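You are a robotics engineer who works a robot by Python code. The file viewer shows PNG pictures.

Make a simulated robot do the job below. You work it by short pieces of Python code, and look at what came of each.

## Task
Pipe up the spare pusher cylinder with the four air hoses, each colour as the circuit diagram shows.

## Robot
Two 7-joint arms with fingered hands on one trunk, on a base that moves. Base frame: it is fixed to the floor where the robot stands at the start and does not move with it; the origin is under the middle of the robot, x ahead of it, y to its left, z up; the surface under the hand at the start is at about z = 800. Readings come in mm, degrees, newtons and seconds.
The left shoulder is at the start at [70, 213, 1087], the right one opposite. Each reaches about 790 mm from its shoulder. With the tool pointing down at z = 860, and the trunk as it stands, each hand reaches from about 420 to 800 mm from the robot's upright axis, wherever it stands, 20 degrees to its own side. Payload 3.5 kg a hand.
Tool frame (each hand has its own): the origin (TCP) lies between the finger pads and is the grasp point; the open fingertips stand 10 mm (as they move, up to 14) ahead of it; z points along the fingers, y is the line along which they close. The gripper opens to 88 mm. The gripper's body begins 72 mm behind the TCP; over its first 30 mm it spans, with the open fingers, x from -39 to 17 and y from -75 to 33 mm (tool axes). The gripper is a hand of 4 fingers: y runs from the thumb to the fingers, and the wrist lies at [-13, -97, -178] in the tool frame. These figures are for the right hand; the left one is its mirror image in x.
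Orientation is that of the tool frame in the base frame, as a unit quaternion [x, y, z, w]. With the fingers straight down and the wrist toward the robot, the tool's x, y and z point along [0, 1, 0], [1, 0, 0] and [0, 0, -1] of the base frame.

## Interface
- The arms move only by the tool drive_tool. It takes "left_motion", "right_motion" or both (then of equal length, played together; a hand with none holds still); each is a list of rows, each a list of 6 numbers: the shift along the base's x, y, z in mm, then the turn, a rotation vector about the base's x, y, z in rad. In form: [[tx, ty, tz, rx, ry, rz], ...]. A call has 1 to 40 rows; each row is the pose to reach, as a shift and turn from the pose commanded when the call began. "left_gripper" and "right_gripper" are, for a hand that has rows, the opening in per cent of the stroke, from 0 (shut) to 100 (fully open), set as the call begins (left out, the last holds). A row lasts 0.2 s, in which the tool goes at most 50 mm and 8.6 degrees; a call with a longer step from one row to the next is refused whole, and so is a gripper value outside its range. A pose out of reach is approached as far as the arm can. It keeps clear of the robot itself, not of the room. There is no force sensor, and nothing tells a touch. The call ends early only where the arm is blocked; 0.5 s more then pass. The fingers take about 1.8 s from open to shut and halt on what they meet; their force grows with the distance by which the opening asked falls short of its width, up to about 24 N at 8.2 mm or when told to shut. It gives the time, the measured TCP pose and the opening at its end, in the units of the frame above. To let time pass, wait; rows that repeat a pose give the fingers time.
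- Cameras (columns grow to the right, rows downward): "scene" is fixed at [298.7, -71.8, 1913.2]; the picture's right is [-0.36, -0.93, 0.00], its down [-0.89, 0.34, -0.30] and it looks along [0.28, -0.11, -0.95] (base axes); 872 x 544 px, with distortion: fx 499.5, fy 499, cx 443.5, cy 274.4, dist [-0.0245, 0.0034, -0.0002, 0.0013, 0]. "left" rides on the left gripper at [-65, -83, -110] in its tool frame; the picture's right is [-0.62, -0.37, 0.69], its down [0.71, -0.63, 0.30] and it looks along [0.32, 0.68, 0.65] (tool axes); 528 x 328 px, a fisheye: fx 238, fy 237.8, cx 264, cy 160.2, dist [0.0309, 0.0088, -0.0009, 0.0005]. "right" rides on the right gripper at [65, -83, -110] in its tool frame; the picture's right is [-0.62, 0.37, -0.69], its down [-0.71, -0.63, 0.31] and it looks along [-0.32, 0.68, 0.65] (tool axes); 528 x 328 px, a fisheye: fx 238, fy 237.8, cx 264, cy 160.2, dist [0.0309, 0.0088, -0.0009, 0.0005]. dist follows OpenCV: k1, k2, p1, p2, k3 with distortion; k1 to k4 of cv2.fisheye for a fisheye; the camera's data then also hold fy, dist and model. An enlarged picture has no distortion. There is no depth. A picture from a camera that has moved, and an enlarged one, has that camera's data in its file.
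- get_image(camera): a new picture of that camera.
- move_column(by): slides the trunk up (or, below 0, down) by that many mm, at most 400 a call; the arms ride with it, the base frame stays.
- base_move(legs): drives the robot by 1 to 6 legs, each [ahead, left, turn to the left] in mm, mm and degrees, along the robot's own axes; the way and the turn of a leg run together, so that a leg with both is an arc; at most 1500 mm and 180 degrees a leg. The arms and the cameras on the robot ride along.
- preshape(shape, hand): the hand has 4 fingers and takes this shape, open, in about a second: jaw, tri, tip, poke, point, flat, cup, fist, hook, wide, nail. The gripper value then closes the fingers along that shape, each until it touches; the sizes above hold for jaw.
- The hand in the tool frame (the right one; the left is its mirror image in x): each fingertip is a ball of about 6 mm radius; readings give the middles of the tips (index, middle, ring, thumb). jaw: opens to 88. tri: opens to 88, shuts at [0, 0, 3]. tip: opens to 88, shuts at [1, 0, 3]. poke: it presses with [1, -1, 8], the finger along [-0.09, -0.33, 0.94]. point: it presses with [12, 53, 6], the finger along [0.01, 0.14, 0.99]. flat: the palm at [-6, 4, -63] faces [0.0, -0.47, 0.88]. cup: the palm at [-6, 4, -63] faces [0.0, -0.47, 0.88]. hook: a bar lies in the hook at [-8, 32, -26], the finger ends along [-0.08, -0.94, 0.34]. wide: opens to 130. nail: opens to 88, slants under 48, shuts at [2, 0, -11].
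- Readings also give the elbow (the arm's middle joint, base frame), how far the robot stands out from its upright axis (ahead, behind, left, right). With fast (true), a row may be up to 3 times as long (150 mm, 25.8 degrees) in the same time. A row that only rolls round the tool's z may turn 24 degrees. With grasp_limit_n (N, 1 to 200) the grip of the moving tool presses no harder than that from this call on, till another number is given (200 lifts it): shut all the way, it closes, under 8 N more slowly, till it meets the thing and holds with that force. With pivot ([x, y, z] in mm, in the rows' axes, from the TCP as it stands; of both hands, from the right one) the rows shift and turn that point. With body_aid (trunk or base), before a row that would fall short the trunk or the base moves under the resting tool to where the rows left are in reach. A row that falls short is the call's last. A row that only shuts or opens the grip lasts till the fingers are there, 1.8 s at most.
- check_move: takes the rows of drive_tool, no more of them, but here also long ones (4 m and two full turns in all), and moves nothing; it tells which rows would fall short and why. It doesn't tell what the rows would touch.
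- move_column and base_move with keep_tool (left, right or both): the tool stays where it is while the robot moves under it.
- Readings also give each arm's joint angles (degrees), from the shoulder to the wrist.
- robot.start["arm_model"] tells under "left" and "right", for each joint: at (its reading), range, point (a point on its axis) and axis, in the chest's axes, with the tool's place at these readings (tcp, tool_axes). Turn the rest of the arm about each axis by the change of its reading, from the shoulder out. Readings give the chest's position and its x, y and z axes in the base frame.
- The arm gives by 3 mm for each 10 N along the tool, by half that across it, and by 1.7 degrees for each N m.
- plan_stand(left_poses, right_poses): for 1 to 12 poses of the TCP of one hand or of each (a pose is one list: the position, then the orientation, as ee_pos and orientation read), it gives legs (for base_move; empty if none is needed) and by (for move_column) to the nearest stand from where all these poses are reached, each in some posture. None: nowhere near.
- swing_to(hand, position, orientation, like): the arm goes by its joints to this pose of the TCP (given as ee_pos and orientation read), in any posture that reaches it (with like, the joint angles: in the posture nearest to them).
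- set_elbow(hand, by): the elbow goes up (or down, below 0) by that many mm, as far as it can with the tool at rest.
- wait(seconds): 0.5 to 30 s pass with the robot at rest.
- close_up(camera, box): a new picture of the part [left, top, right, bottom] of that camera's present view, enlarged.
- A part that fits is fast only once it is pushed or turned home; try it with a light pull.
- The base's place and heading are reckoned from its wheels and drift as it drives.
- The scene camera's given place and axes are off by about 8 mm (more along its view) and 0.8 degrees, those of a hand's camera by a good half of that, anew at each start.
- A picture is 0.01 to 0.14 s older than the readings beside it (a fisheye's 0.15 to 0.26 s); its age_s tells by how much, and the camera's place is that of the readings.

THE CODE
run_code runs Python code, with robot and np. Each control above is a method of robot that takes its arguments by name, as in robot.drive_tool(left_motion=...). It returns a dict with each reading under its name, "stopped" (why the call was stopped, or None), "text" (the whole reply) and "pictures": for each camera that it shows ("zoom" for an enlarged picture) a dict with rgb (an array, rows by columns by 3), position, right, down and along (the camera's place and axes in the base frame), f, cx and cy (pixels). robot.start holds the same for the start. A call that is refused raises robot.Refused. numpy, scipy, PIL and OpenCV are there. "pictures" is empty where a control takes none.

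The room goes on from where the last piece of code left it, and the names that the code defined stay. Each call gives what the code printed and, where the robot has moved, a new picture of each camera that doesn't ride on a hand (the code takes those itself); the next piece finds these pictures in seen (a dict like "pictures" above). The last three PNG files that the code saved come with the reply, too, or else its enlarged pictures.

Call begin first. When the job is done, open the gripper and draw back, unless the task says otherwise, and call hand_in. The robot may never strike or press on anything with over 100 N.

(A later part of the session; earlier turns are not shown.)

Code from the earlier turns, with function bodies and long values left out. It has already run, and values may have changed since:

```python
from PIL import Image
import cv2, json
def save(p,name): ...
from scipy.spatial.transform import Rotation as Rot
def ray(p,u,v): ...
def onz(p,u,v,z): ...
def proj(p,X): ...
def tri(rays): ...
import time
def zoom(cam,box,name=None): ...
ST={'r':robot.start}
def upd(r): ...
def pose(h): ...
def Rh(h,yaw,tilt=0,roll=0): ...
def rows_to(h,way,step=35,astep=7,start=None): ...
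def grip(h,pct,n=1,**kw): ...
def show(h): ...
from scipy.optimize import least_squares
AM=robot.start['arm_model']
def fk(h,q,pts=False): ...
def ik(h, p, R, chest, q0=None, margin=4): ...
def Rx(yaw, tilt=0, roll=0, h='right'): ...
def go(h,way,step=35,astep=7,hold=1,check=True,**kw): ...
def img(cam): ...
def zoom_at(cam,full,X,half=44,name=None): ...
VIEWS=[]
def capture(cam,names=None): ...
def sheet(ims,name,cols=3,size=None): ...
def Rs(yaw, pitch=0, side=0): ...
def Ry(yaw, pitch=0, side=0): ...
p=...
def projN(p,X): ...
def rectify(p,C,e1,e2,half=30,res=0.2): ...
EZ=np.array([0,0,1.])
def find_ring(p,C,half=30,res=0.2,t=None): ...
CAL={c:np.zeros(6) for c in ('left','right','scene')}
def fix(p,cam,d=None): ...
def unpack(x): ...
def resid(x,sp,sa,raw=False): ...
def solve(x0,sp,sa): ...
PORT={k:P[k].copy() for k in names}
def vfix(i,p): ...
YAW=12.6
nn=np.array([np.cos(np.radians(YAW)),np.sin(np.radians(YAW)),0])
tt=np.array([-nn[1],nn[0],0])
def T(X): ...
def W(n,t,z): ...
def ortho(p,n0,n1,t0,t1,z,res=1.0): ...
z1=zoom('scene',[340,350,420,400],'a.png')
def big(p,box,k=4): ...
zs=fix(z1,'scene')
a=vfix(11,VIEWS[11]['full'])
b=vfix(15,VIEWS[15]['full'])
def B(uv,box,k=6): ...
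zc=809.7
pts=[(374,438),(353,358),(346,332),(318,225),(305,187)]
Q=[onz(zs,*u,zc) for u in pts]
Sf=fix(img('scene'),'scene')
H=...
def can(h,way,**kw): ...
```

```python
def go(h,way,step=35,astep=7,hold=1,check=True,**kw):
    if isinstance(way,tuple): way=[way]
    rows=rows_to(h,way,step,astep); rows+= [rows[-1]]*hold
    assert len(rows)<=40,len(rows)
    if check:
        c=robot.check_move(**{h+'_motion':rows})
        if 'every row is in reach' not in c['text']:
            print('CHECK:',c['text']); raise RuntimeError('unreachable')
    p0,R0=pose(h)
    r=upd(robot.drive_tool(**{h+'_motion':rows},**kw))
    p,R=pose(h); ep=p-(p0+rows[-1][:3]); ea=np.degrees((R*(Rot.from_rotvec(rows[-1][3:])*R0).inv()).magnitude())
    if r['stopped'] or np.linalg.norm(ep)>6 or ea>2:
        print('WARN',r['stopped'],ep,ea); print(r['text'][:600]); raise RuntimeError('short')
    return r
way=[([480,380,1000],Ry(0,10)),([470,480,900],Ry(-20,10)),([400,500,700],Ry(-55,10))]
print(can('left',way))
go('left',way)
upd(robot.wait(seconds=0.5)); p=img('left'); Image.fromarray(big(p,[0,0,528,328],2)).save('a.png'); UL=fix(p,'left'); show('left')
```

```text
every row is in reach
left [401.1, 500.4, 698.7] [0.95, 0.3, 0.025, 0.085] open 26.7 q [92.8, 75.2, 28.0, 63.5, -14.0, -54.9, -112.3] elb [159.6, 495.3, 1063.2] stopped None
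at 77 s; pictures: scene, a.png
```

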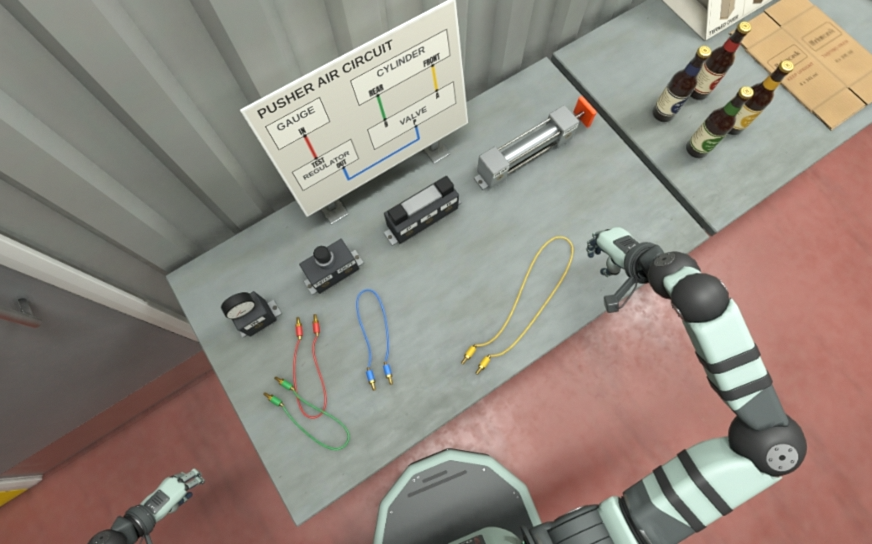

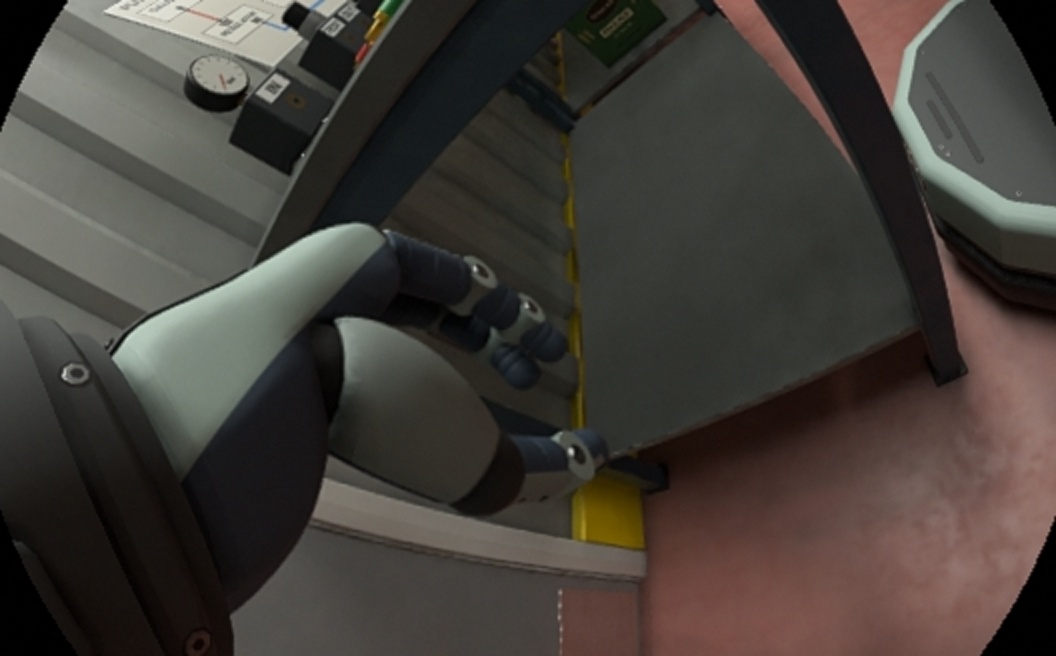

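```python
for uv in [(937,386),(968,372),(668,490),(712,14)]: print('floor',T(onz(UL,uv[0]/2,uv[1]/2,0)))
for z in (100,150,200):
    print(z,[T(onz(UL,uv[0]/2,uv[1]/2,z))[:2] for uv in [(920,328),(850,160),(790,80),(722,15),(640,447),(575,125)]])
go('left',[([470,480,900],Ry(-20,10)),([490,400,1000],Ry(-10,10))])
show('left'); print(ST['r']['text'])
```

```text
floor [374.48 198.     0.  ]
floor [320.65 199.29   0.  ]
floor [896.55 201.42   0.  ]
floor [  340.02 -1336.38     0.  ]
100 [array([366.82, 143.06]), array([ 322.18, -215.69]), array([ 313.9 , -538.48]), array([  326.96, -1053.7 ]), array([885.42, 138.77]), array([  984.07, -1120.52])]
150 [array([369.75, 166.68]), array([ 328.33, -166.13]), array([ 320.65, -465.58]), array([ 332.77, -943.55]), array([850.85, 162.7 ]), array([  942.36, -1005.54])]
200 [array([372.67, 190.3 ]), array([ 334.49, -116.57]), array([ 327.4 , -392.68]), array([ 338.58, -833.39]), array([816.28, 186.63]), array([ 900.66, -890.55])]
left [491.1, 399.3, 1002.9] [0.765, 0.638, 0.058, 0.065] open 26.7 q [156.3, 81.5, 46.7, 107.5, 63.4, -2.4, -73.2] elb [112.7, 503.9, 1130.5] stopped None
time_s: 79.5
left_ee_pos: [491.1, 399.3, 1002.9]
left_orientation: [0.765, 0.638, 0.058, 0.065]
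left_opening: 26.7
left_shape: tri
left_fingertips: [[-7.4, 19.5, 4.6], [7.5, 19.4, 3.3], [21.3, -5.9, -47.1], [0.0, -19.8, 1.9]]
left_joint angles: [156.3, 81.5, 46.7, 107.5, 63.4, -2.4, -73.2]
left_elbow: [112.7, 503.9, 1130.5]
right_ee_pos: [478.2, -447.1, 1051.6]
right_orientation: [0.705, 0.71, -0.001, -0.001]
right_opening: 25.9
right_shape: tri
right_fingertips: [[7.0, 19.5, 3.7], [-7.0, 19.3, 2.4], [-20.6, -6.3, -45.9], [-0.3, -19.2, 1.8]]
right_joint angles: [163.8, 67.0, 38.6, 91.2, 72.9, -13.3, -70.4]
right_elbow: [129.1, -476.8, 1201.8]
left joints allow a turn about the tool's z of: [200.0, -270.0]
trunk travel left (down, up): [-645.0, 195.0]
robot x, y, heading: [0.8, -1.6, 0.1]
stands out: [539.0, 265.0, 567.0, 545.0]
chest position: [1.5, -1.0, 1079.8]
chest axes: [[1.0, 0.0, -0.0021], [0.0, 1.0, -0.0001], [0.0021, 0.0001, 1.0]]
at 79 s; pictures: scene
```

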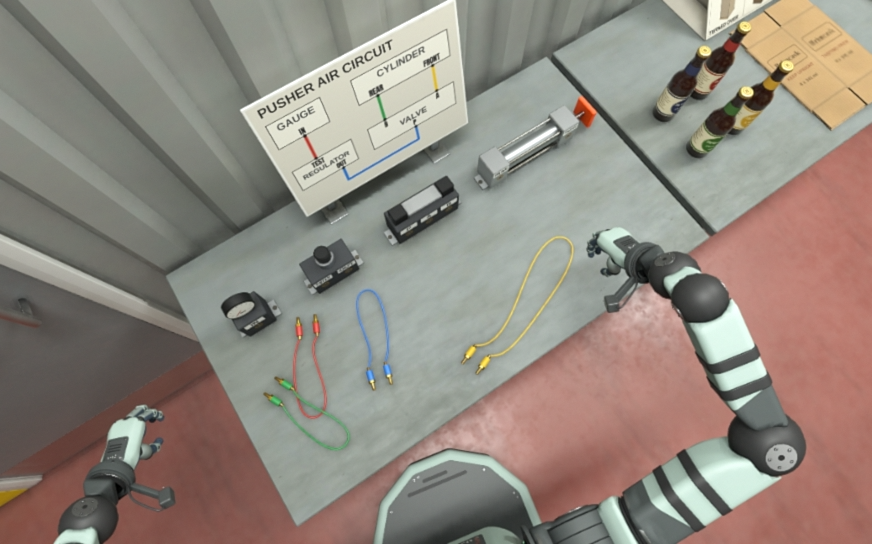

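```python
def chest_of(n,t,hd,z=1087): 
    p=W(n,t,z); return np.array([p[0],p[1],p[2],hd+YAW])
def ikbest(h,p,R,ch,seeds=None):
    rg=np.array(AM[h]['range']); Rc=Rot.from_euler('z',ch[3],degrees=True).as_matrix()
    pl=Rc.T@(np.array(p)-ch[:3]); Rl=Rc.T@R.as_matrix(); best=None
    for q0 in seeds or [[120,20,45,90,50,10,20],[100,0,20,90,60,20,50]]:
        def res(q):
            Tq,Rt=fk(h,q); m=np.minimum(q-rg[:,0],rg[:,1]-q)
            return np.r_[Tq-pl,200*Rot.from_matrix(Rt@Rl.T).as_rotvec(),0.03*np.maximum(0,30-m)]
        s=least_squares(res,q0,bounds=(rg[:,0],rg[:,1]),max_nfev=40)
        m=np.minimum(s.x-rg[:,0],rg[:,1]-s.x).min(); e=np.linalg.norm(s.fun[:6])
        if best is None or s.cost<best[0]: best=(s.cost,s.x,e,m)
    return best[1:]
t0=time.time()
for hd in (0,20,40,60):
    for dt in (100,0,-100,-200,-300):
        ch=chest_of(30,0,hd)
        q,e,m=ikbest('right',W(680,dt,844),Rx(YAW,12),ch)
        print(hd,dt,q.round(0),round(e,1),round(m))
print(time.time()-t0)
```

```text
0 100 [ 67. -23. 134.  35.   7. 100. -44.] 70.5 0
0 0 [ 96. -23.  57.  26.  84.   0.  49.] 67.8 0
0 -100 [100. -23.  18.  33.  71. -36.  58.] 29.7 0
0 -200 [100. -19.  -2.  37.  57. -49.  64.] 0.0 4
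0 -300 [104.  -5.   8.  46.  57. -34.  56.] 0.0 18
20 100 [ 87. -22. -36.  11.  -0. -92. 132.] 6.3 1
20 0 [101. -21.  -9.  42.  56. -63.  81.] 0.0 2
20 -100 [113.  -5.   6.  66.  58. -39.  80.] 0.0 18
20 -200 [118.   8.   4.  78.  54. -27.  77.] 0.0 30
20 -300 [121.  22.   3.  79.  54. -17.  67.] 0.0 30
40 100 [106.  -8.  -7.  55.  56. -60.  90.] 0.0 15
40 0 [119.   6.  -0.  79.  54. -39.  93.] 0.0 29
40 -100 [126.  20.  -3.  92.  54. -25.  89.] 0.0 30
40 -200 [134.  33. -11.  97.  54. -14.  80.] 0.0 30
40 -300 [140.  39. -27.  96.  44.  -9.  71.] 0.0 30
60 100 [122.  19.  -8.  83.  54. -41.  98.] 0.0 30
60 0 [133.  31. -15.  98.  54. -26.  96.] 0.0 30
60 -100 [140.  33. -35. 106.  39. -18.  93.] 0.0 30
60 -200 [140.  35. -55. 107.  22. -12.  88.] 0.0 30
60 -300 [140.  44. -72. 101.   8.  -9.  81.] 0.0 30
5.472314357757568
at 79 s; pictures: none, as the robot has not moved
```

```python
def RT(h,yaw,tilt=15,roll=0): return Rx(YAW+yaw,tilt,roll,h)
seedsL=[[120,20,45,90,50,10,20],[100,0,20,90,60,20,50]]
for (bt,hd) in [(-200,-30),(-220,-25),(-250,-20),(-180,-35)]:
    ch=chest_of(25,bt,hd); print(bt,hd)
    for nm,p,R in [('red1',W(654,10,814),RT('left',-24)),('red2',W(638,-26,814),RT('left',-24)),('IN',W(682,77,844),RT('left',0)),('TEST',W(682,-93,844),RT('left',0))]:
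        q,e,m=ikbest('left',p,R,ch); print('  ',nm,q.round(0),round(e,1),round(m))
```

```text
-200 -30
   red1 [131.  38.   4. 107.  54.  13.  63.] 0.0 30
   red2 [130.  30.   6. 110.  54.  11.  73.] 0.0 30
   IN [129.  32.  -4.  90.  54.  -9.  73.] 0.0 30
   TEST [120.   8.   2.  83.  54. -28.  89.] 0.0 30
-220 -25
   red1 [128.  36.   9. 103.  54.  13.  60.] 0.0 30
   red2 [127.  28.  10. 107.  54.  10.  69.] 0.0 30
   IN [126.  29.  -0.  85.  54. -11.  70.] 0.0 30
   TEST [118.   5.   5.  78.  55. -29.  85.] 0.0 28
-250 -20
   red1 [125.  35.  14.  98.  54.  13.  54.] 0.0 30
   red2 [125.  28.  13. 103.  54.  11.  63.] 0.0 30
   IN [122.  27.   3.  79.  54. -11.  65.] 0.0 30
   TEST [116.   3.   7.  74.  56. -28.  81.] 0.0 26
-180 -35
   red1 [135.  40.  -1. 110.  54.  14.  67.] 0.0 30
   red2 [132.  32.   2. 113.  54.  11.  76.] 0.0 30
   IN [133.  35.  -9.  94.  54.  -8.  75.] 0.0 30
   TEST [122.  12.   1.  86.  54. -27.  91.] 0.0 30
at 79 s; pictures: none, as the robot has not moved
```

```python
G=np.zeros(4)  # reported -> world: rot about z (deg) round the robot's place GC, then shift xyz
GC=np.zeros(3)
def GR(g=None): return Rot.from_euler('z',(G if g is None else g)[0],degrees=True)
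def toW(p,g=None):
    g=G if g is None else g
    return GR(g).apply(np.array(p,float)-GC)+GC+g[1:]
def toRep(p): return GR().inv().apply(np.array(p,float)-GC-G[1:])+GC
def pose(h):
    r=ST['r']; return toW(r[h+'_ee_pos']),GR()*Rot.from_quat(r[h+'_orientation'])
def rep_rows(rows):
    Ri=GR().inv(); return [[float(v) for v in np.r_[Ri.apply(r[:3]),Ri.apply(r[3:])]] for r in rows]
def wfix(p,cam,g=None,d=None):
    q=fix(p,cam,None if d is None else CAL[cam]+d)
    if cam!='scene':
        q['position']=toW(q['position'],g); R=GR(g)
        for k in ('right','down','along'): q[k]=R.apply(q[k])
    return q
def can(h,way,**kw):
    if isinstance(way,tuple): way=[way]
    c=robot.check_move(**{h+'_motion':rep_rows(rows_to(h,way,**kw))}); return c['text'].split('\n')[0]
def go(h,way,step=35,astep=7,hold=1,check=True,tol=6,**kw):
    if isinstance(way,tuple): way=[way]
    rows=rows_to(h,way,step,astep); rows+= [rows[-1]]*hold
    assert len(rows)<=40,len(rows)
    rr=rep_rows(rows)
    if check:
        c=robot.check_move(**{h+'_motion':rr})
        if 'every row is in reach' not in c['text']:
            print('CHECK:',c['text']); raise RuntimeError('unreachable')
    p0,R0=pose(h)
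    r=upd(robot.drive_tool(**{h+'_motion':rr},**kw))
    p,R=pose(h); ep=p-(p0+rows[-1][:3]); ea=np.degrees((R*(Rot.from_rotvec(rows[-1][3:])*R0).inv()).magnitude())
    if r['stopped'] or np.linalg.norm(ep)>tol or ea>2.5:
        print('WARN',r['stopped'],ep,ea); print(r['text'][:600]); raise RuntimeError('short')
    return r
def show(h):
    r=ST['r']; p,R=pose(h); M=R.as_matrix(); f=M[:,0]*(1 if h=='right' else -1); ft=T(f)
    print(h,'T',T(p),'yaw %.1f tilt %.1f roll %.1f'%(np.degrees(np.arctan2(ft[1],ft[0])),np.degrees(np.arcsin(ft[2])),np.degrees(np.arcsin(M[2,1]))),'open',r[h+'_opening'],'q',r[h+'_joint angles'],'elb',T(toW(r[h+'_elbow'])).round(0),r['stopped'])
def base_state():
    x,y,hd=ST['r']['robot x, y, heading']; p=T(toW([x,y,0])); return p[0],p[1],hd+G[0]-YAW
def base_to(n,t,hd,turn_first=False,**kw):
    global GC,G
    n0,t0,h0=base_state(); d=np.array([n-n0,t-t0]); a=np.radians(hd if turn_first else h0)
    tr=[float(d[0]*np.cos(a)+d[1]*np.sin(a)),float(-d[0]*np.sin(a)+d[1]*np.cos(a)),0.]; tu=[0.,0.,float(hd-h0)]
    legs=[l for l in ([tu,tr] if turn_first else [tr,tu]) if np.abs(l).max()>0.5]
    r=upd(robot.base_move(legs=legs,**kw))
    c=np.r_[r['robot x, y, heading'][:2],0]; w=toW(c); GC=c; G[1:]=w-c
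    print('base',np.round(base_state(),1),r['stopped'])
go('left',([480,300,1010],Ry(-10,5)))
base_to(20,-210,-28)
show('left');show('right')
```

```text
base [  17.5 -214.4  -28.2] None
left T [ 582.08 -176.22 1009.4 ] yaw -127.9 tilt 0.2 roll 5.2 open 26.7 q [150.7, 68.0, 52.3, 119.1, 64.1, -0.9, -49.1] elb [ 375.  134. 1190.] None
right T [ 230.18 -836.46 1051.1 ] yaw 62.3 tilt 0.1 roll 0.1 open 25.9 q [163.8, 67.5, 38.6, 91.7, 72.6, -13.0, -70.2] elb [ -98. -697. 1201.] None
at 84 s; pictures: scene
```

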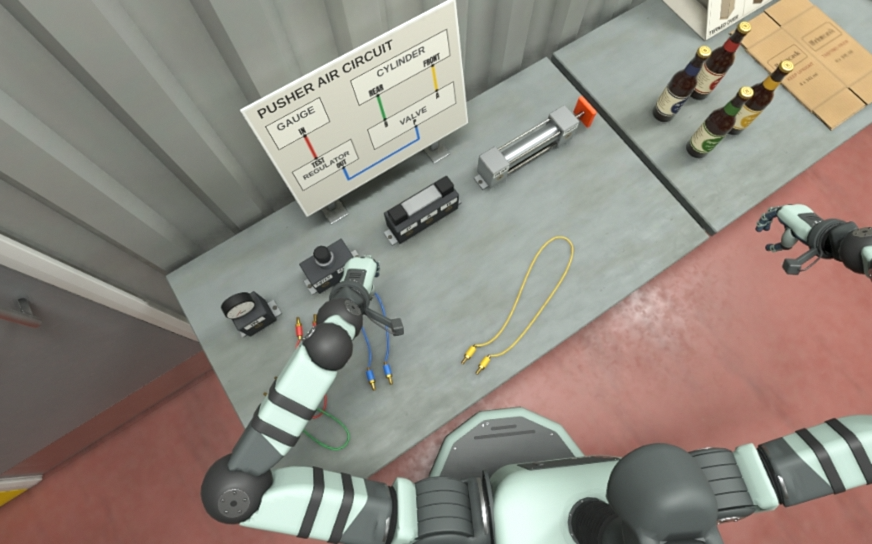

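```python
REG=[]; USED=set()
def reg_view(cam,keys=None,half=14,wait=True,store=True):
    if wait: upd(robot.wait(seconds=0.5))
    f=img(cam); fw=wfix(f,cam); V=dict(cam=cam,full=f,obs=[],z={})
    for k in keys or PORT:
        if k in USED and keys is None: continue
        d=PORT[k]-fw['position']
        if np.linalg.norm(d)>520 or d@nn<0.2*np.linalg.norm(d): continue
        z=zoom_at(cam,fw,PORT[k])
        if z is None: continue
        V['z'][k]=z
        r,o=find_ring(wfix(z,cam),PORT[k],half=22)
        if r is not None: V['obs'].append((k,z,r[0]))
    if store and V['obs']: REG.append(V)
    print(cam,'sees',[o[0] for o in V['obs']])
    return V
def rayres(p,uv,X):
    o,d=ray(p,*uv); w=X-o; e=w-d*(w@d); e1=np.cross(d,EZ); e1/=np.linalg.norm(e1); return [e@e1,e@np.cross(d,e1)]
def register(verbose=True):
    global G
    def res(x):
        out=[]
        for i,V in enumerate(REG):
            d=x[4+6*i:10+6*i]
            for k,z,uv in V['obs']: out+=list(np.array(rayres(wfix(z,V['cam'],x[:4],d),uv,PORT[k]))/0.08)
            out+=list(d/[.6,.6,.6,.05,.05,.05])
        out+=[x[3]/0.5,(x[0]-G[0])/2,(x[1]-G[1])/30,(x[2]-G[2])/30]
        return np.array(out)
    s=least_squares(res,np.r_[G,np.zeros(6*len(REG))],method='lm')
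    G=s.x[:4].copy()
    for i,V in enumerate(REG): V['d']=s.x[4+6*i:10+6*i]
    if verbose: print('G',G,'cost',round(2*s.cost,1),'n',len(s.fun)-len(s.x),[V['d'][:3].round(1).tolist() for V in REG])
def RyT(yaw,pitch=0,side=0): return Ry(yaw+YAW,pitch,side)
reg_view('left')
for p,R in [(W(560,-170,930),RyT(-10,15)),(W(560,-40,930),RyT(0,15)),(W(540,60,930),RyT(15,15))]:
    go('left',(p,R)); reg_view('left'); show('left')
register()
sheet([V['full']['rgb'] for V in REG],'a.png',2)
```

```text
left sees ['TEST', 'P', 'A', 'B']
left sees ['IN', 'TEST', 'P', 'A', 'B']
left T [ 559.88 -170.54  929.1 ] yaw -99.8 tilt 0.2 roll 14.9 open 26.7 q [141.4, 54.9, 44.1, 139.8, 73.5, 35.0, 5.8] elb [ 404.   80. 1212.] None
left sees ['TEST', 'OUT']
left T [559.74 -40.99 931.7 ] yaw -90.1 tilt -0.1 roll 15.0 open 26.7 q [159.3, 5.9, -42.6, 143.0, -20.5, 33.7, -12.5] elb [ 316.  -74. 1347.] None
left sees ['IN', 'TEST', 'OUT']
left T [541.53  60.94 931.5 ] yaw -75.0 tilt -0.2 roll 15.0 open 26.7 q [154.3, 7.8, -62.5, 142.7, -31.1, 33.9, -13.6] elb [ 333.  -68. 1335.] None
G [0.18 0.24 1.42 0.05] cost 24.2 n 28 [[0.7, 1.0, -1.3], [0.3, 0.0, -0.3], [-0.5, -0.8, 0.6], [0.5, -0.8, 0.3]]
at 92 s; pictures: scene, a.png
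```

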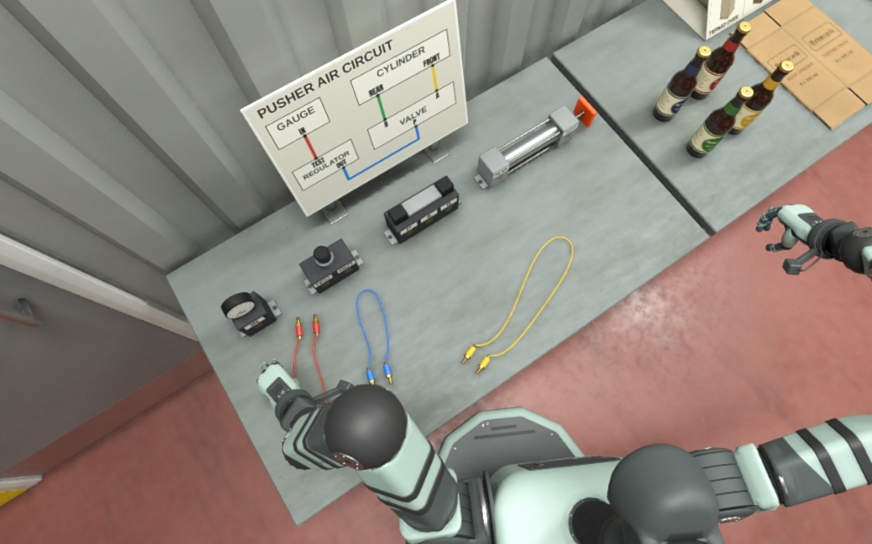

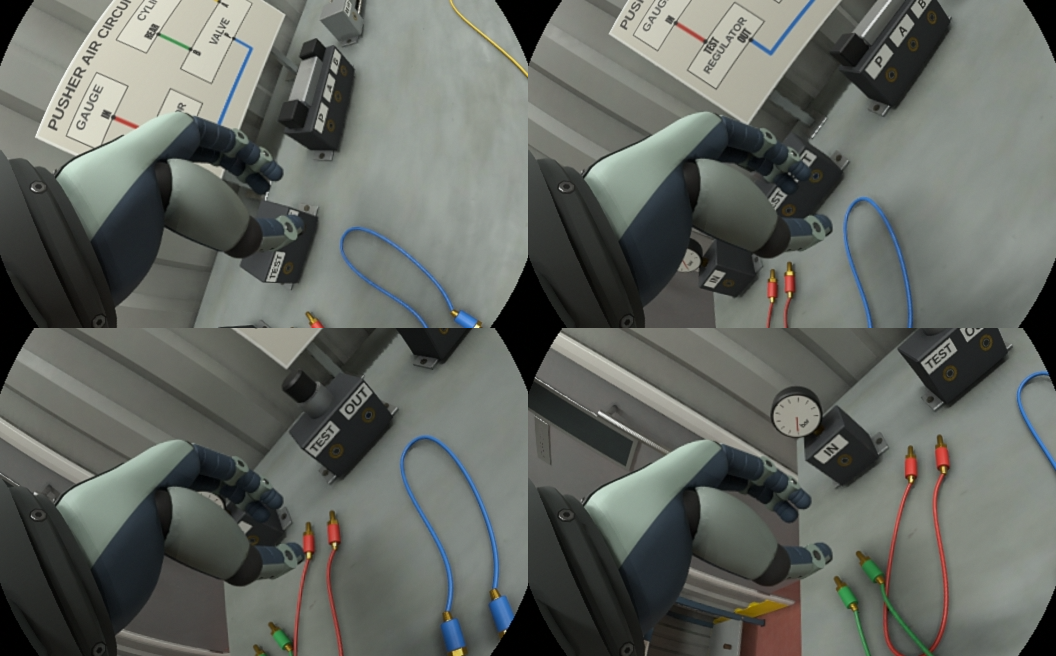

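```python
from scipy.spatial import ConvexHull
DIM=dict(rt=3.1,Lt=16.,Lh=6.,rh=7.6,Ls=22.,rs=7.,Lc=8.,rc0=4.,rc1=2.8,fil=1.3)
def plug_parts(Xt,u,roll=0,D=None):
    D=D or DIM; u=np.array(u)/np.linalg.norm(u); e1=np.cross(EZ,u); e1/=np.linalg.norm(e1); e2=np.cross(u,e1)
    def circ(s,r,n=28,ph=0):
        a=np.arange(n)*2*np.pi/n+ph; return Xt-s*u+r*(np.cos(a)[:,None]*e1+np.sin(a)[:,None]*e2)
    f=D['fil']; s1=D['Lt']; s2=s1+D['Lh']; s3=s2+D['Ls']; s4=s3+D['Lc']
    return [np.r_[circ(0,D['rt']-f),circ(0.3*f,D['rt']-0.3*f),circ(f,D['rt']),circ(s1+1,D['rt'])],
            np.r_[circ(s1,D['rh'],6,roll),circ(s2,D['rh'],6,roll)],
            np.r_[circ(s2,D['rs']),circ(s3-0.6,D['rs']),circ(s3,D['rs']-0.6)],
            np.r_[circ(s3-1,D['rc0']),circ(s4,D['rc1'])]]
def sdist(p,parts,pts):
    out=[]
    for P3 in parts:
        eq=ConvexHull(projN(p,P3)).equations; out.append((pts@eq[:,:2].T+eq[:,2]).max(1))
    out=np.array(out); return out.min(0),out.argmin(0)
def satmap(rgb):
    f=cv2.GaussianBlur(rgb.astype(np.float32),(0,0),0.8); mx=f.max(2); mn=f.min(2); return (mx-mn)/(mx+35)
def edge_pts(p,thr=0.33):
    S=satmap(p['rgb']); k=3; S3=cv2.resize(S,None,fx=k,fy=k,interpolation=cv2.INTER_LINEAR)
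    cs,_=cv2.findContours((S3>thr).astype(np.uint8),cv2.RETR_EXTERNAL,cv2.CHAIN_APPROX_NONE)
    cs=[c[::5,0,:] for c in cs if len(c)>150]
    if not cs: return np.zeros((0,2))
    return (np.concatenate(cs)+0.5)/k-0.5
def udir(yaw,pitch=0):
    a=np.radians(yaw+YAW); b=np.radians(pitch); return np.array([np.cos(a)*np.cos(b),np.sin(a)*np.cos(b),np.sin(b)])
def fit_plug(pics,x0,prior,gates=(5,2,0.8),dims=(),thr=0.33,extra=None,smax=None):
    # x = tip n,t,z, yaw(table), pitch, hex roll(deg); prior: sigmas about x0
    E=[edge_pts(p,thr) for p in pics]; x=np.r_[x0,[DIM[k] for k in dims]].astype(float); x00=x.copy()
    sc=[np.linalg.norm(W(*x0[:3])-p['position'])/p['f']*((W(*x0[:3])-p['position'])@p['along']/np.linalg.norm(W(*x0[:3])-p['position'])) for p in pics]
    def parts(x): return plug_parts(W(*x[:3]),udir(x[3],x[4]),np.radians(x[5]),{**DIM,**dict(zip(dims,x[6:]))})
    for g in gates:
        sel=[]
        for p,e,s in zip(pics,E,sc):
            d,i=sdist(p,parts(x),e); m=np.abs(d*s)<g
            if smax is not None: m&=i<=smax
            sel.append(e[m])
        def res(x):
            P=parts(x); o=[]
            for p,e,s in zip(pics,sel,sc):
                if len(e):
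                    d=sdist(p,P,e)[0]*s; c=g/4; o.append(np.sign(d)*c*np.sqrt(np.log1p((d/c)**2))/0.15*np.sqrt(min(1,40/len(e))))
            o.append((x[:6]-x00[:6])/prior); o.append((x[6:]-x00[6:])/2)
            if extra: o.append(extra(x))
            return np.concatenate(o)
        s_=least_squares(res,x,diff_step=None,x_scale=1.0,method='trf',jac=lambda x:np.array([(res(x+1e-2*v)-res(x-1e-2*v))/2e-2 for v in np.eye(len(x))]).T,max_nfev=25); x=s_.x
    sd=np.sqrt(np.diag(np.linalg.inv(s_.jac.T@s_.jac))); ims=[]
    for p,e in zip(pics,sel):
        im=p['rgb'].copy()
        for P3 in parts(x):
            q=projN(p,P3); h=q[ConvexHull(q).vertices]; cv2.polylines(im,[np.round(h*16).astype(np.int32)],True,(255,0,255),1,cv2.LINE_AA,4)
        for u_,v_ in e[::2]: im[int(round(np.clip(v_,0,im.shape[0]-1))),int(round(np.clip(u_,0,im.shape[1]-1)))]=(0,255,255)
        ims.append(im)
    return x,sd,ims
def look(cam,X,mm=45,d=None,full=None):
    f=wfix(full or img(cam),cam,None,d); dist=np.linalg.norm(np.array(X)-f['position'])
    half=float(np.clip(f['f']*mm/dist,25,150))
    z=zoom_at(cam,f,X,half)
    return None if z is None else wfix(z,cam,None,d)
c=W(645,-8,810)
pa=look('left',c,55,REG[-1]['d']); pb=look('scene',c,55)
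x1_,sd,ims=fit_plug([pa,pb],[682,-3,810,-24,0,0],np.array([10,10,3,10,3,60]),dims=list(DIM)); print(x1_,sd)
x2_,sd,ims2=fit_plug([pa,pb],[667,-38,810,-24,0,0],np.array([10,10,3,10,3,60]),dims=list(DIM)); print(x2_,sd,list(DIM))
sheet(ims+ims2,'a.png',2)
```

```text
[683.97  -3.76 808.88 -23.26   0.62  -5.39   2.97  15.99   8.52   3.38  27.26   7.08   8.12   4.04   2.75   1.3 ] [1.83 0.8  0.35 0.2  0.49 2.37 0.06 1.95 0.43 0.06 0.14 0.02 0.18 0.18 0.1  2.  ]
[675.03 -42.23 808.18 -23.18   0.03  48.02   0.2   15.63  15.81   3.43  27.37   7.09   8.06   3.98   2.77   0.42] [1.78 0.77 0.39 0.16 0.51 1.84 0.49 1.93 0.19 0.05 0.13 0.02 0.18 0.19 0.11 1.71] ['rt', 'Lt', 'Lh', 'rh', 'Ls', 'rs', 'Lc', 'rc0', 'rc1', 'fil']
at 92 s; pictures: a.png
```

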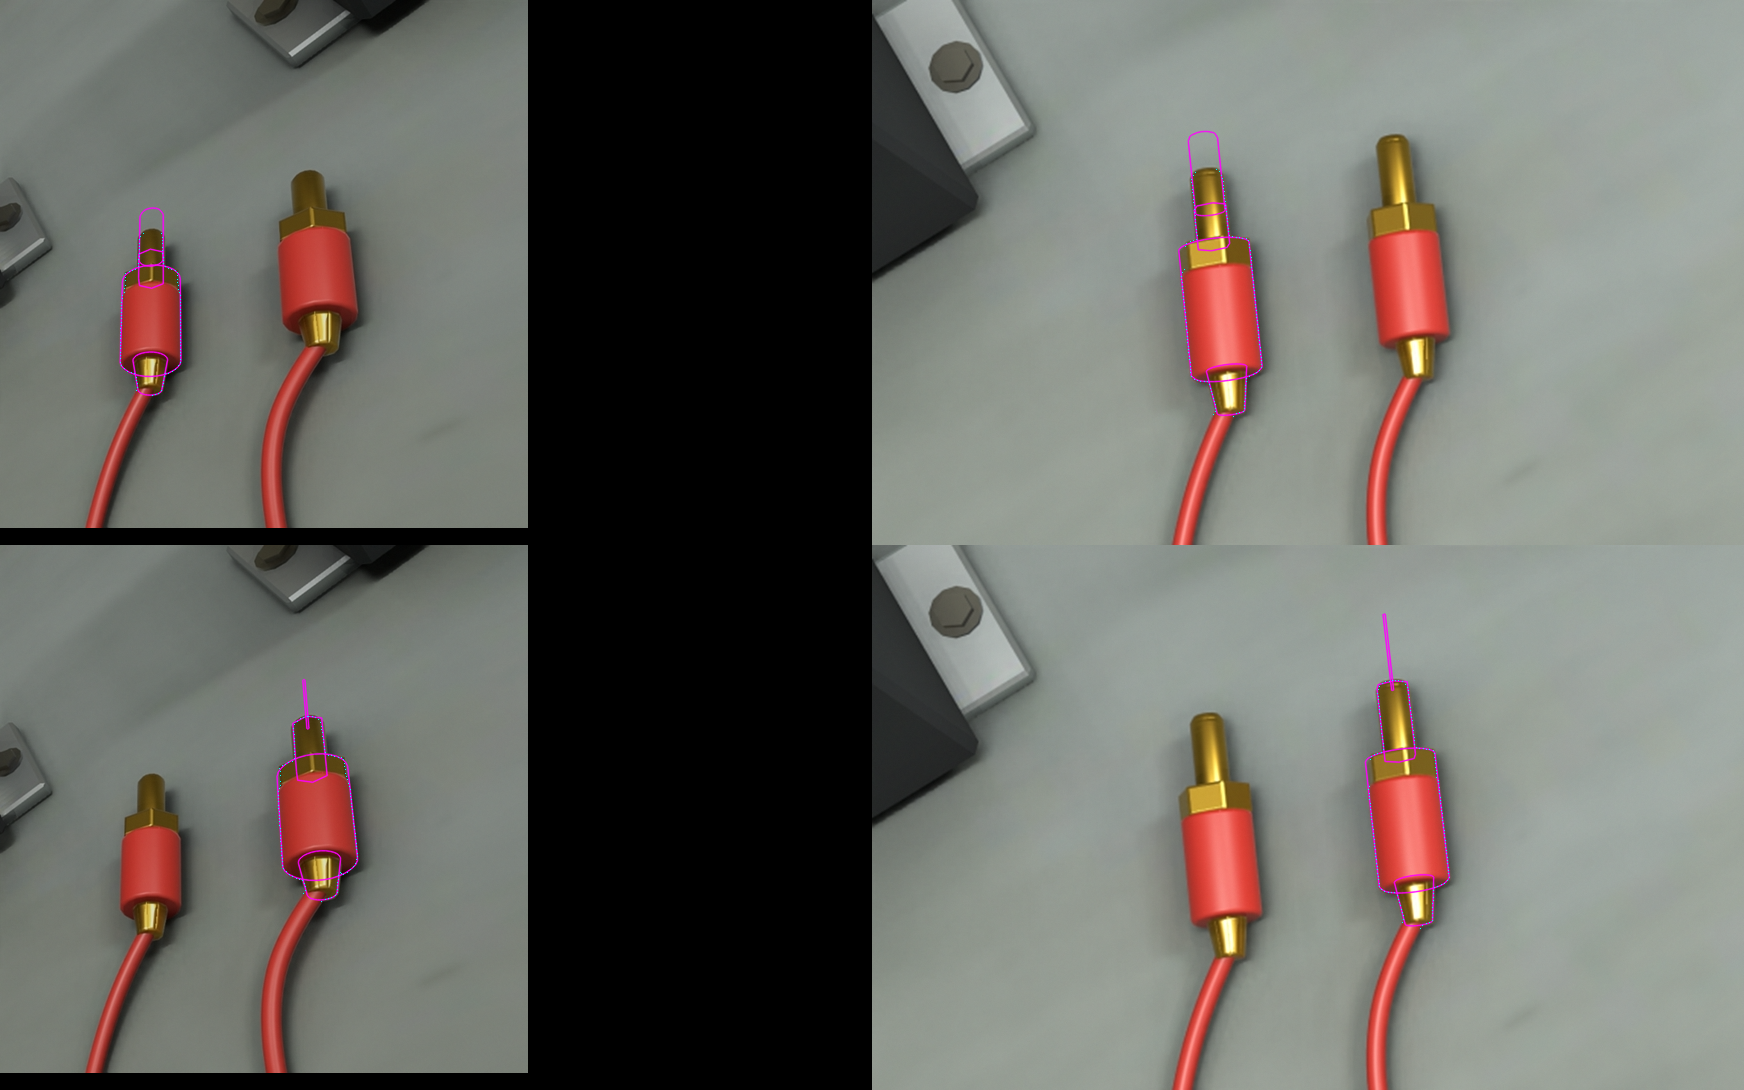

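```python
def ortho2(p,c,half,z,res=0.25):
    ct=T(c); s=np.arange(-half,half,res); b,a=np.meshgrid(ct[1]-s,ct[0]-s)
    X=a[...,None]*nn+b[...,None]*tt+z*EZ; uv=projN(p,X).astype(np.float32)
    return cv2.remap(p['rgb'],uv[...,0],uv[...,1],cv2.INTER_LINEAR,borderMode=cv2.BORDER_CONSTANT),a,b
def find_plugs(p,c,half=70,z=809.3):
    im,A,Bt=ortho2(p,c,half,z); m=(satmap(im)>0.3).astype(np.uint8)
    m=cv2.morphologyEx(m,cv2.MORPH_CLOSE,np.ones((5,5),np.uint8))
    disc=lambda d:cv2.getStructuringElement(cv2.MORPH_ELLIPSE,(int(d*4)|1,)*2)
    body=cv2.morphologyEx(m,cv2.MORPH_OPEN,disc(11)); thick=cv2.morphologyEx(m,cv2.MORPH_OPEN,disc(5.2))
    n,lab=cv2.connectedComponents(body); out=[]
    for i in range(1,n):
        P=np.c_[A[lab==i],Bt[lab==i]]
        if len(P)/16<250: continue
        cen=P.mean(0); u=np.linalg.svd(P-cen,full_matrices=False)[2][0]
        def sc(u):
            q=np.c_[A[thick>0],Bt[thick>0]]-cen; s=q@u; w=q@[-u[1],u[0]]; return ((s>23)&(s<29)&(abs(w)<4)).sum()
        if sc(-u)>sc(u): u=-u
        tip=cen+30*u; out.append([tip[0],tip[1],z,np.degrees(np.arctan2(u[1],u[0])),0,0])
    return out
I=find_plugs(pb,c); print(np.array(I))
ims=[];RED=[]
for x0 in I:
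    x,sd,im=fit_plug([pa,pb],x0,np.array([5,5,3,5,3,60]),gates=(3,1.5))
    x,sd,im=fit_plug([pa,pb],x,np.array([5,5,3,5,3,60]),gates=(1.5,0.8),dims=list(DIM)); print(x,sd); ims+=im; RED.append(x)
sheet(ims,'a.png',2)
```

```text
[[677.18  -1.17 809.3  -23.52   0.     0.  ]
 [661.44 -37.04 809.3  -23.74   0.     0.  ]]
[676.67  -0.68 808.93 -23.32   0.76  -0.68   3.08  16.32   5.94   7.3   21.63   7.08   8.1    4.03   2.75   1.95] [0.24 0.13 0.23 0.17 0.42 1.13 0.04 0.27 0.35 0.07 0.35 0.02 0.18 0.18 0.11 0.49]
[661.13 -36.46 808.72 -23.35   0.58  -9.61   3.09  16.28   6.01   7.33  21.57   7.1    8.01   3.97   2.77   1.8 ] [0.24 0.12 0.26 0.16 0.52 0.97 0.04 0.27 0.34 0.06 0.35 0.02 0.18 0.19 0.11 0.5 ]
at 92 s; pictures: a.png
```

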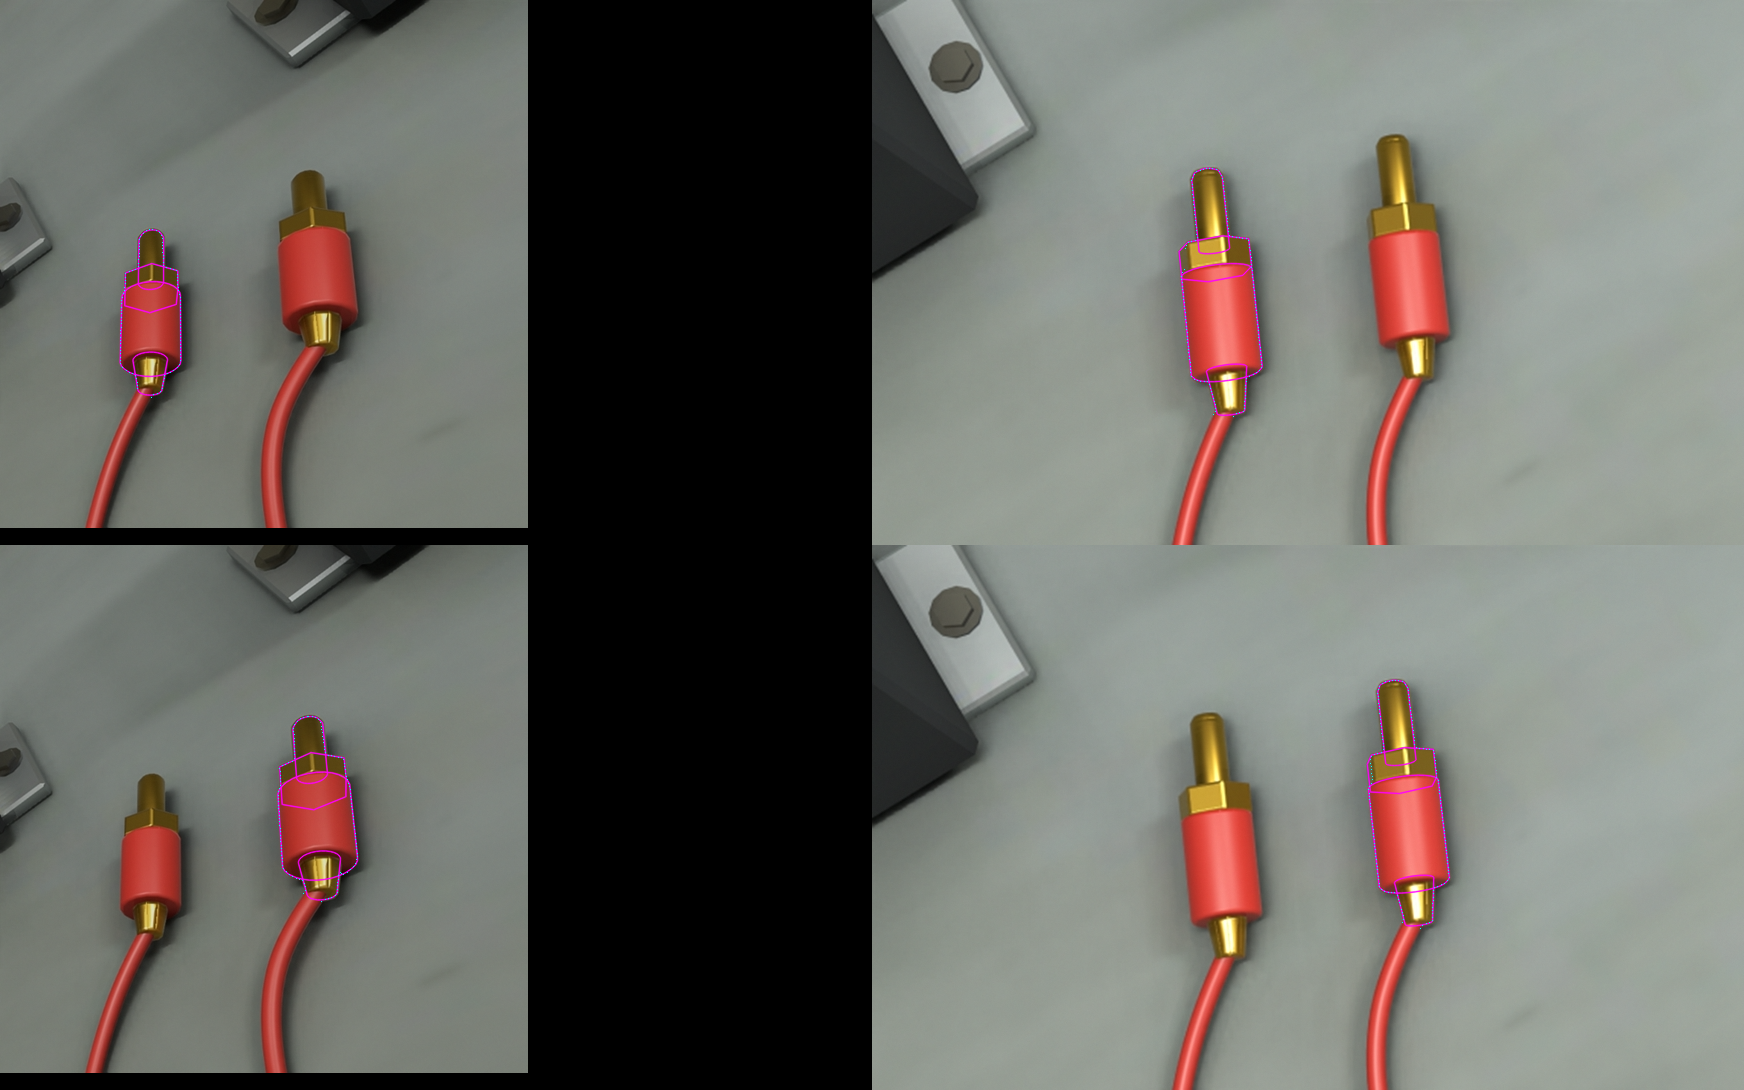

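```python
DIM.update(rt=3.08,Lt=16.3,Lh=6.0,rh=7.3,Ls=21.6,rs=7.09,Lc=8.05,rc0=4.0,rc1=2.76,fil=1.85)
ZT=801.2
def grasp_pose(h,x,dz=0,s=34.5,tilt=15):
    p=W(*x[:3])-s*udir(x[3]); p[2]=ZT+11.2+dz
    return p,RT(h,x[3],tilt)
p,R=grasp_pose('left',RED[0],70)
way=[(W(600,30,930),RT('left',-45,8)),(p,R)]
print(can('left',way))
go('left',way); show('left')
go('left',grasp_pose('left',RED[0],22),step=15); show('left')
upd(robot.wait(seconds=0.5))
pa=look('left',W(*RED[0][:3])-25*udir(RED[0][3]),60)
x,sd,ims=fit_plug([pa],RED[0][:6],np.array([3,3,.5,2,.5,60]),gates=(3,1.5,.8)); print(x,sd)
sheet(ims+[cv2.resize(img('left')['rgb'],None,fx=1.6,fy=1.6)],'a.png',2)
```

```text
every row is in reach
left T [642.54  13.42 881.35] yaw -23.3 tilt 14.9 roll -0.1 open 26.7 q [129.5, -7.4, -43.3, 113.7, -3.8, -2.8, 82.2] elb [ 385. -189. 1252.] None
left T [646.05  12.13 833.45] yaw -23.3 tilt 14.9 roll -0.1 open 26.7 q [122.4, -5.1, -40.0, 111.2, -1.3, 1.6, 86.3] elb [ 406. -190. 1219.] None
[673.35  -2.02 808.78 -23.24   0.91 -60.44] [0.11 0.23 0.4  0.33 0.46 1.51]
at 97 s; pictures: scene, a.png
```

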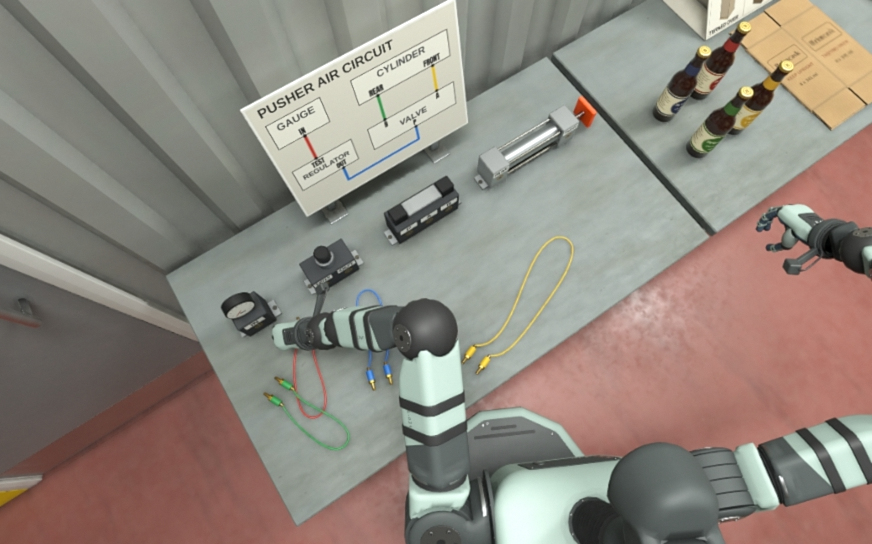

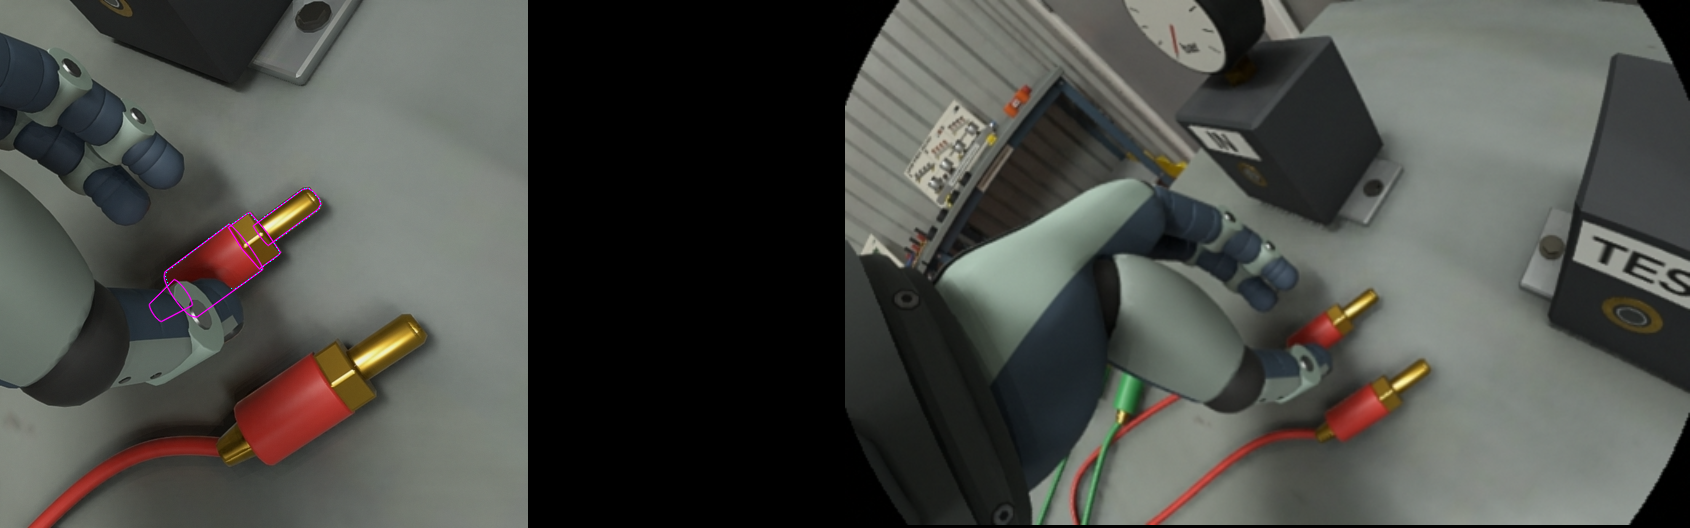

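```python
V=reg_view('left',['IN','TEST'],wait=False,store=False)
for k,z,uv in V['obs']: print(k,np.round(rayres(wfix(z,'left'),uv,PORT[k]),2))
def view_off(V,sp=1.5,sa=0.06):
    def res(d):
        o=[]
        for k,z,uv in V['obs']: o+=list(np.array(rayres(wfix(z,V['cam'],None,d),uv,PORT[k]))/0.08)
        return np.r_[o,d/[sp,sp,sp,sa,sa,sa]]
    s=least_squares(res,np.zeros(6),method='lm'); d=s.x
    return d,T(wfix(V['full'],V['cam'],None,d)['position']-wfix(V['full'],V['cam'])['position']),2*s.cost
print(view_off(V))
def tips_overlay(h,p):
    P,R=pose(h); im=p['rgb'].copy()
    for f in ST['r'][h+'_fingertips']:
        X=P+R.apply(f); w=X-p['position']; w/=np.linalg.norm(w); e1=np.cross(w,EZ); e1/=np.linalg.norm(e1); e2=np.cross(w,e1)
        a=np.linspace(0,2*np.pi,40)[:,None]; q=projN(p,X+6*(np.cos(a)*e1+np.sin(a)*e2))
        cv2.polylines(im,[np.round(q*16).astype(np.int32)],True,(255,255,0),1,cv2.LINE_AA,4)
    return im
pz=look('left',pose('left')[0],40)
Image.fromarray(cv2.resize(tips_overlay('left',pz),None,fx=1.6,fy=1.6)).save('a.png')
f=img('left'); P,R=pose('left'); print(R.inv().apply(toW(f['position'])-P), ST['r']['left_fingertips'])
```

```text
left sees ['IN', 'TEST']
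IN [ 2.49 -2.09]
TEST [-1.68 -3.18]
(array([ 0.54, -3.45, -0.14, -0.04, -0.  , -0.06]), array([3.09, 0.72, 1.47]), np.float64(7.54685351803698))
[ -64.69  -85.41 -108.05] [[-7.4, 19.5, 4.6], [7.5, 19.4, 3.3], [21.3, -5.9, -47.1], [0.0, -19.8, 1.9]]
at 97 s; pictures: a.png
```

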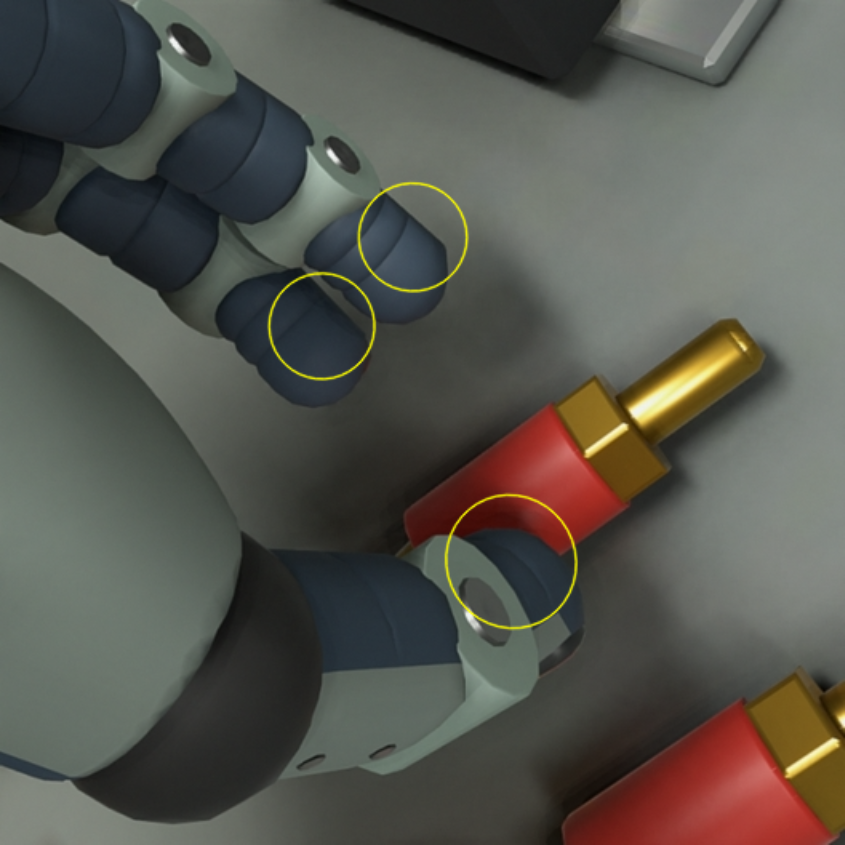

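```python
for cam in ('right','left'):
    A=[];Q=[]
    for V in VIEWS:
        if V['cam']==cam:
            P,R=V['pose']; f=V['full']; A.append(R.inv().apply(f['position']-P))
            M=Rot.from_matrix(np.c_[f['right'],f['down'],f['along']]); Q.append(R.inv()*M)
    A=np.array(A); Qm=Rot.concatenate(Q).mean(); dq=np.array([np.degrees((q*Qm.inv()).as_rotvec()) for q in Q])
    print(cam); print(np.c_[A,dq]); print(A.mean(0),A.std(0),dq.std(0)); print(Qm.as_matrix().T.round(4).tolist())
for i in range(4):
    upd(robot.wait(seconds=0.5)); f=img('left'); print(ST['r']['left_ee_pos'],ST['r']['left_orientation'],f['position'],ST['r']['left_joint angles'],ST['r']['chest position'])
```

```text
right
[[  67.47  -83.01 -109.65   -0.07   -0.05   -0.07]
 [  65.9   -82.72 -110.16    0.1    -0.02   -0.13]
 [  64.74  -81.16 -110.78   -0.09   -0.02    0.01]
 [  66.85  -81.96 -109.25   -0.07    0.      0.  ]
 [  65.61  -81.98 -110.28   -0.02    0.      0.  ]
 [  66.92  -82.87 -109.94    0.22   -0.05   -0.11]
 [  65.81  -82.61 -108.97   -0.06   -0.02    0.11]
 [  66.3   -83.6  -110.23    0.01   -0.01   -0.03]
 [  67.53  -85.89 -110.86   -0.02   -0.08    0.15]
 [  66.46  -84.57 -111.7    -0.19    0.15   -0.17]
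 [  66.04  -82.21 -108.64   -0.01   -0.04    0.06]
 [  67.22  -81.01 -109.62    0.1     0.04    0.13]
 [  65.08  -80.99 -111.52    0.11    0.08    0.06]]
[  66.3   -82.66 -110.12] [0.85 1.36 0.89] [0.1  0.06 0.1 ]
[[-0.6201, 0.3683, -0.6927], [-0.7145, -0.6297, 0.3048], [-0.3239, 0.684, 0.6537]]
left
[[ -65.23  -83.24 -110.45   -0.09   -0.07   -0.03]
 [ -65.41  -84.19 -108.88    0.08    0.18   -0.04]
 [ -68.65  -84.17 -110.28    0.09    0.1    -0.07]
 [ -67.07  -84.58 -109.6    -0.13    0.      0.  ]
 [ -66.28  -82.89 -108.64    0.1    -0.08    0.06]
 [ -67.04  -84.22 -109.95    0.01   -0.05    0.04]
 [ -65.08  -84.55 -108.25   -0.06   -0.08    0.04]]
[ -66.39  -83.98 -109.44] [1.2  0.6  0.79] [0.09 0.09 0.04]
[[-0.6194, -0.3686, 0.6931], [0.7149, -0.6296, 0.3041], [0.3243, 0.6839, 0.6535]]
[627.1, 148.3, 833.4] [0.094, 0.987, -0.012, 0.129] [646.6  59.1 955.1] [122.4, -5.2, -40.0, 111.2, -1.3, 1.7, 86.2] [67.2, -207.5, 1081.8]
[627.0, 148.5, 833.2] [0.094, 0.987, -0.012, 0.129] [646.6  59.2 954.9] [122.4, -5.1, -40.0, 111.2, -1.3, 1.7, 86.2] [67.2, -207.5, 1081.8]
[627.0, 148.5, 833.2] [0.094, 0.987, -0.012, 0.129] [646.6  59.3 954.8] [122.4, -5.1, -40.0, 111.2, -1.3, 1.7, 86.2] [67.3, -207.5, 1081.8]
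[627.0, 148.5, 833.2] [0.094, 0.987, -0.012, 0.129] [646.6  59.3 954.9] [122.4, -5.1, -40.0, 111.2, -1.3, 1.7, 86.2] [67.3, -207.5, 1081.8]
at 99 s; pictures: scene
```

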